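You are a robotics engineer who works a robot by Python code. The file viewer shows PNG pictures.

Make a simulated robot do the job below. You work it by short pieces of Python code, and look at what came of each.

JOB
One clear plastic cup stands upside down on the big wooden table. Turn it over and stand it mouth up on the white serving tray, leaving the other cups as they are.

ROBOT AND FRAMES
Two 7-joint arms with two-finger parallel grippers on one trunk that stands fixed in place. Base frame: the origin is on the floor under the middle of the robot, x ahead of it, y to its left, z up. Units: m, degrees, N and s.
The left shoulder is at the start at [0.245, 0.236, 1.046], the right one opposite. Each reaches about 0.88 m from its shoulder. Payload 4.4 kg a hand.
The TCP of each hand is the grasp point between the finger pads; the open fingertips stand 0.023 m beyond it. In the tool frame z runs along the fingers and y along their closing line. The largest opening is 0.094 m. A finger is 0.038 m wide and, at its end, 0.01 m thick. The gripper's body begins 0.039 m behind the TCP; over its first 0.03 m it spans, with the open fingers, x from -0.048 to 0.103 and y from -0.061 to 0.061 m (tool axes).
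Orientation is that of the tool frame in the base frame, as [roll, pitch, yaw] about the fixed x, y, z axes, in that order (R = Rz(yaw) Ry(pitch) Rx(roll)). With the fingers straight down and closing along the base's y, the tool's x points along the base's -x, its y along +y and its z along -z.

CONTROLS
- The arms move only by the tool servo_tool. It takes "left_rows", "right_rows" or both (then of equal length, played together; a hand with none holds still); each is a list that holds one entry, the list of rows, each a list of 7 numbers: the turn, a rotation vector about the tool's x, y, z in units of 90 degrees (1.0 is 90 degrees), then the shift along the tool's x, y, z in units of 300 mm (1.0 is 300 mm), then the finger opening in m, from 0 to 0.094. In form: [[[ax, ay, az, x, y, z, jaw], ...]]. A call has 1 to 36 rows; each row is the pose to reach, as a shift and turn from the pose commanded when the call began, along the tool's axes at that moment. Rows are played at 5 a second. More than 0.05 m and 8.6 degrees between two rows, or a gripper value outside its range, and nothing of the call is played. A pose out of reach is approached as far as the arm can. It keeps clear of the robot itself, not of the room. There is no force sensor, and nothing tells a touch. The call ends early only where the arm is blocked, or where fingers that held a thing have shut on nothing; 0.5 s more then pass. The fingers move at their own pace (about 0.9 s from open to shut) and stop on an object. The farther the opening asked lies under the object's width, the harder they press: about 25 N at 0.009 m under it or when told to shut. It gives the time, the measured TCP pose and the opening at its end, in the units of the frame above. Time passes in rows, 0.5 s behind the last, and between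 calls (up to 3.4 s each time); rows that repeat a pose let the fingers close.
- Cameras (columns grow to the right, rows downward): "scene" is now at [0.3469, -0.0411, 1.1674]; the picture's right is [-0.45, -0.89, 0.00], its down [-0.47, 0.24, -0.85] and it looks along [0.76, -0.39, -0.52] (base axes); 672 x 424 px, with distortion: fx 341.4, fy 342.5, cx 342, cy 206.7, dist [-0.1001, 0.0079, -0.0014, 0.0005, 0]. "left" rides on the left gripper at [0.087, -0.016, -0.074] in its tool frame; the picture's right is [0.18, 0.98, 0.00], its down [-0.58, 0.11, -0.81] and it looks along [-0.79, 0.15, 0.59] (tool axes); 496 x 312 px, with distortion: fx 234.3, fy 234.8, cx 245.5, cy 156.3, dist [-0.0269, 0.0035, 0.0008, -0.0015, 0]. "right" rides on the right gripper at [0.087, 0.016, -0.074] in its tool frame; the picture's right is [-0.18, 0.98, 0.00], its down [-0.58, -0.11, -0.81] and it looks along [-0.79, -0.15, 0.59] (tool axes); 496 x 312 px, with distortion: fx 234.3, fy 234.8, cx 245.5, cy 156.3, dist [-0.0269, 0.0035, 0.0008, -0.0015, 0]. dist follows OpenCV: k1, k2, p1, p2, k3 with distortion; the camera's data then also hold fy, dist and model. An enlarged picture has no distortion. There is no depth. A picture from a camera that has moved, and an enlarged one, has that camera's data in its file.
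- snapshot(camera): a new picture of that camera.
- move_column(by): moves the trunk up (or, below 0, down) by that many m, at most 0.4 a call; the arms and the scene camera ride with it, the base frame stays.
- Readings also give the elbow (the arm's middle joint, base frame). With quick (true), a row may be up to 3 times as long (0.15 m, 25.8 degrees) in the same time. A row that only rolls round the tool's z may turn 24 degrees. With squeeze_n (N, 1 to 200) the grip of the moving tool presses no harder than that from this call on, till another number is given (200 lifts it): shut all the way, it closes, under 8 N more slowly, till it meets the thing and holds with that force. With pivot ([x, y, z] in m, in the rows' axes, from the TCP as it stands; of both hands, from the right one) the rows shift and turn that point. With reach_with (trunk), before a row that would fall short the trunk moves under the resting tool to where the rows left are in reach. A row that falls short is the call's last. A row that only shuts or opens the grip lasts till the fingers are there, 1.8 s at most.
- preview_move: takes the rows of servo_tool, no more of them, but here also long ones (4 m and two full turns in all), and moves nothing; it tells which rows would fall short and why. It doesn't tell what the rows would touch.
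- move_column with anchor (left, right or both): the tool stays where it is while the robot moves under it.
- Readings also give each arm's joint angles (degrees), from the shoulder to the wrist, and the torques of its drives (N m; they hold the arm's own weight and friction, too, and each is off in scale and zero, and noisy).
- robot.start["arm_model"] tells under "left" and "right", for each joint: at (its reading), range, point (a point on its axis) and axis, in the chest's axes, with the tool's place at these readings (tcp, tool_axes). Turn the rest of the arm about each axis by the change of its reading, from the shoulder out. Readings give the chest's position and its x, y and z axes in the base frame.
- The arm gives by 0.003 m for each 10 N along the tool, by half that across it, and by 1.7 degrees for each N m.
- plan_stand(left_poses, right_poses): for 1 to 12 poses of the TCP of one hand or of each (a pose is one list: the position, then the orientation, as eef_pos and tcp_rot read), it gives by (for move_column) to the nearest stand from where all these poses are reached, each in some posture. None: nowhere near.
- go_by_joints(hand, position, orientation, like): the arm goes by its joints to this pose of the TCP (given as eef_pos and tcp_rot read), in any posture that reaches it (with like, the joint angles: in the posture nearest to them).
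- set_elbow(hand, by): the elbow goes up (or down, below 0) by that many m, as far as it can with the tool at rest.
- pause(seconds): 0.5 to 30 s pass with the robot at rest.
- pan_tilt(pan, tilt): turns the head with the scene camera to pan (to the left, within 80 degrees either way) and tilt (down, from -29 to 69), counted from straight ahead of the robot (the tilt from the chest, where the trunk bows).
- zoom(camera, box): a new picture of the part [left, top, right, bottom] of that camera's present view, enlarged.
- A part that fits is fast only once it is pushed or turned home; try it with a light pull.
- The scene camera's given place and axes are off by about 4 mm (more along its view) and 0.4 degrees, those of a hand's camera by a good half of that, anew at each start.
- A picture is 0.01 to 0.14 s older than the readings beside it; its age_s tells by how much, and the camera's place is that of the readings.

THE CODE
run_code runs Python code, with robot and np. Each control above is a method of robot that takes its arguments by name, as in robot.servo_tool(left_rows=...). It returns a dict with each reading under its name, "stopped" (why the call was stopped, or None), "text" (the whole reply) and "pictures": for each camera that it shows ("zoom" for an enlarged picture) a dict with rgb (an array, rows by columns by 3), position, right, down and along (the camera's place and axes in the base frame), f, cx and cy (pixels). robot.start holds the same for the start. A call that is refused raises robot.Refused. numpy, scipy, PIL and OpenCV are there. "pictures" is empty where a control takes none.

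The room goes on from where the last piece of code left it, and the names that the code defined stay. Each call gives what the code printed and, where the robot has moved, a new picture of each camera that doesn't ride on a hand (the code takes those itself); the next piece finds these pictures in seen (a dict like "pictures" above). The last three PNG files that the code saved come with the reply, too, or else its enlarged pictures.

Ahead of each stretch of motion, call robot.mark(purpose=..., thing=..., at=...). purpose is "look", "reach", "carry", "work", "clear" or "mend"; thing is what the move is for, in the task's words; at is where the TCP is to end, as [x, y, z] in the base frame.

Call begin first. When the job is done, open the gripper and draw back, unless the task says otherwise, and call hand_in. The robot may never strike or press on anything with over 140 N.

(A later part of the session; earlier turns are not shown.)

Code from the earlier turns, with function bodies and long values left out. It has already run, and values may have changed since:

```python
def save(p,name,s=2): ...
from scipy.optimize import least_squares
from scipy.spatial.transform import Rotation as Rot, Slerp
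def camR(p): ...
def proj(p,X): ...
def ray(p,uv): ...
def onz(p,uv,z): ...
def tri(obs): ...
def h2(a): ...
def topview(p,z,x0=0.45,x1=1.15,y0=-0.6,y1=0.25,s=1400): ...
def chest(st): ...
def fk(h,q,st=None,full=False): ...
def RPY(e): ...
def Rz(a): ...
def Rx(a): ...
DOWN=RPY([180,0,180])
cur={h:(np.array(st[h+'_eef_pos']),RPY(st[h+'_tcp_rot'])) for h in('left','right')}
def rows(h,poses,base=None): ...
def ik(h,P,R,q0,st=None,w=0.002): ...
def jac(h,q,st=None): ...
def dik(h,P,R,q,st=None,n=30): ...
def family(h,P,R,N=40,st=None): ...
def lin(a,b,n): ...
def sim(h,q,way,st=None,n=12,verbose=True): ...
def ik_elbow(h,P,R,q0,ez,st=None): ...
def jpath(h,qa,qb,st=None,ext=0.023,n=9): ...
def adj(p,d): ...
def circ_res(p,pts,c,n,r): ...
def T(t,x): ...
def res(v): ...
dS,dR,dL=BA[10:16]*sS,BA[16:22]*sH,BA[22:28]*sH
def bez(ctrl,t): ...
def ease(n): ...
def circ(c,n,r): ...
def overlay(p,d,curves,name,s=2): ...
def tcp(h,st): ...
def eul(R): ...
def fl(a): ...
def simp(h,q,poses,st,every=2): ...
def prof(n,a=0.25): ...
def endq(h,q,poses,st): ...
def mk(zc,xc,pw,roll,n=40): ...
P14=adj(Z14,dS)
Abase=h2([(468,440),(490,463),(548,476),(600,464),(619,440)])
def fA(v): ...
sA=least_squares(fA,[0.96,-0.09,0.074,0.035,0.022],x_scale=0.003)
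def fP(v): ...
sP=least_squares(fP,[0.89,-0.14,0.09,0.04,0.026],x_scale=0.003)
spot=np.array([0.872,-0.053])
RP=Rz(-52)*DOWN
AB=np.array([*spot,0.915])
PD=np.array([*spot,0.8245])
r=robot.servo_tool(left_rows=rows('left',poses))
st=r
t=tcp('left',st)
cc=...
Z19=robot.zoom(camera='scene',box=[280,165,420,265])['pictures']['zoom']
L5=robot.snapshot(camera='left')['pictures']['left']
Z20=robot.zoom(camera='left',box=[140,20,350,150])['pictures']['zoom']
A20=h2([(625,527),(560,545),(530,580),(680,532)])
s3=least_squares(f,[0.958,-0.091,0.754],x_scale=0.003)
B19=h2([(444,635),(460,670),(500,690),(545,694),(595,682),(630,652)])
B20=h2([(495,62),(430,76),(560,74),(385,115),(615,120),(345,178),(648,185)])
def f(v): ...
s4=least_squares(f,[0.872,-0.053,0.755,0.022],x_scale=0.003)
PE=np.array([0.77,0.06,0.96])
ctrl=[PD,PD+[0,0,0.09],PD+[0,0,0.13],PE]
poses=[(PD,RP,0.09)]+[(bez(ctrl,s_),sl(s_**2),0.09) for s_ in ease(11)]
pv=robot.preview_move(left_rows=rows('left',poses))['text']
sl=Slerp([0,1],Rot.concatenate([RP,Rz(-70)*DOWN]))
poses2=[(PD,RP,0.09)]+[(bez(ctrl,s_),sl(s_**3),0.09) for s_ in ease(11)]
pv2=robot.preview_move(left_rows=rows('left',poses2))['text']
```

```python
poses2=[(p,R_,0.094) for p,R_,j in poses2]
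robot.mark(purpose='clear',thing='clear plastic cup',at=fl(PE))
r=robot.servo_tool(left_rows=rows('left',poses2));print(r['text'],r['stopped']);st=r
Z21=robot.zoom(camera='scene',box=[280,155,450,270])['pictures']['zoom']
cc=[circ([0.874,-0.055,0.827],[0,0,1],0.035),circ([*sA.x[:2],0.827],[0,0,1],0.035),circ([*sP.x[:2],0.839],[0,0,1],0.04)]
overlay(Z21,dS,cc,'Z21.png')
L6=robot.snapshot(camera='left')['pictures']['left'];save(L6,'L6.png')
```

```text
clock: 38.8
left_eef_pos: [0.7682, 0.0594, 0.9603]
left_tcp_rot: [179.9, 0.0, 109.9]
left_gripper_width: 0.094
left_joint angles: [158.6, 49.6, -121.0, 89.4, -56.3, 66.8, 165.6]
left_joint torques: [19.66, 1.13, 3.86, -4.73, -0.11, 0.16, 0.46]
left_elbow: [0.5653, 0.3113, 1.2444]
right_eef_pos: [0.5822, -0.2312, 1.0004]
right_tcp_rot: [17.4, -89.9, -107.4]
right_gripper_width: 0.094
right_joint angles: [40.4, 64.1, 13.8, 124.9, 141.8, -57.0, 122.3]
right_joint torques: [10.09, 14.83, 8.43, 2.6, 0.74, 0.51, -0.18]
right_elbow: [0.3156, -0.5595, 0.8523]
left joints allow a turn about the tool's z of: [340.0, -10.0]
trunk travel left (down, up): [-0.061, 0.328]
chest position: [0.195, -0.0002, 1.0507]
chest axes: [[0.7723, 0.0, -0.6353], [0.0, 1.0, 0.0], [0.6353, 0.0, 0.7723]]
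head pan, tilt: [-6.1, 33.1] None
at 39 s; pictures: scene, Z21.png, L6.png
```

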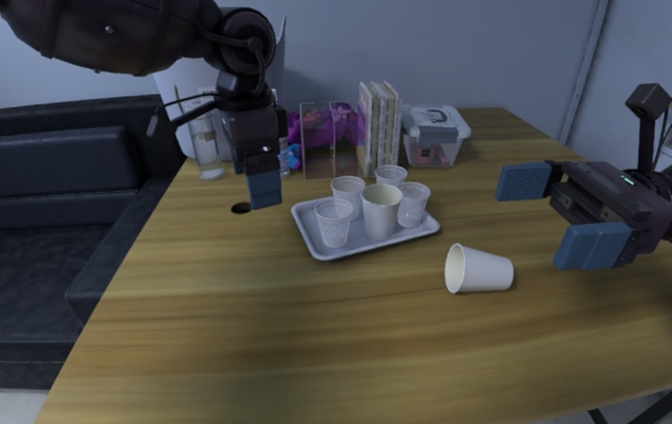

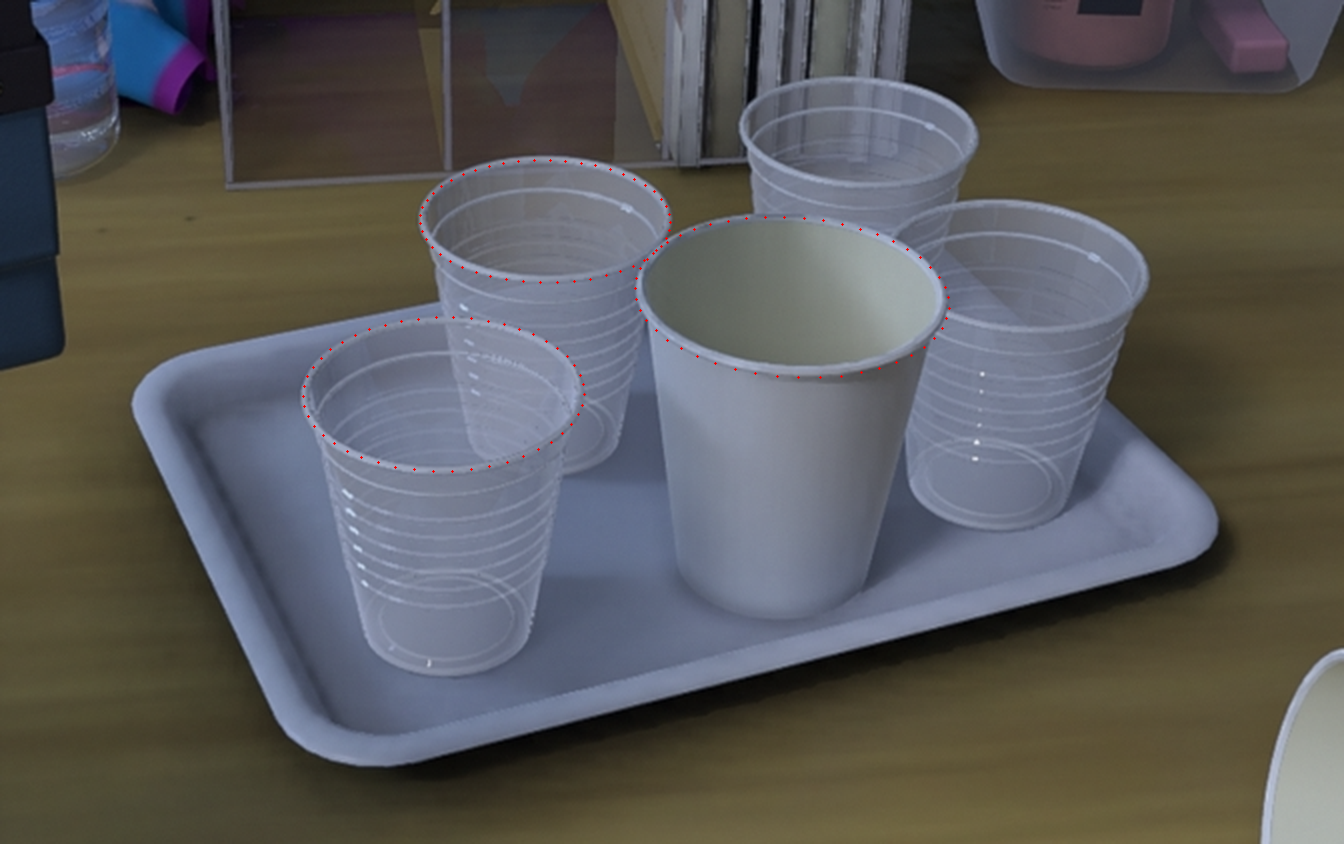

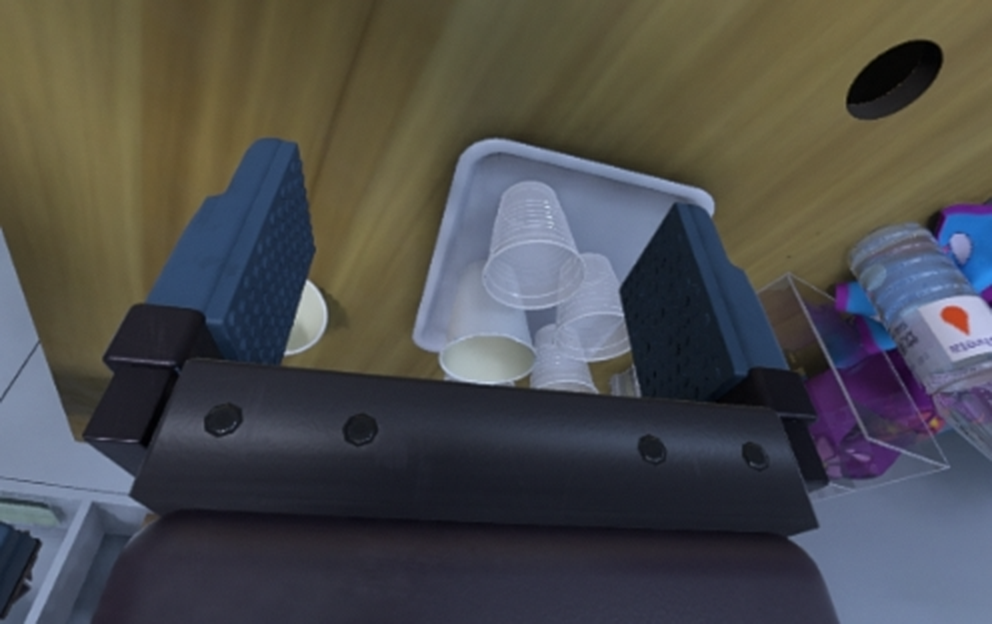

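Request:
hand_in()

```text
Handed in.
```

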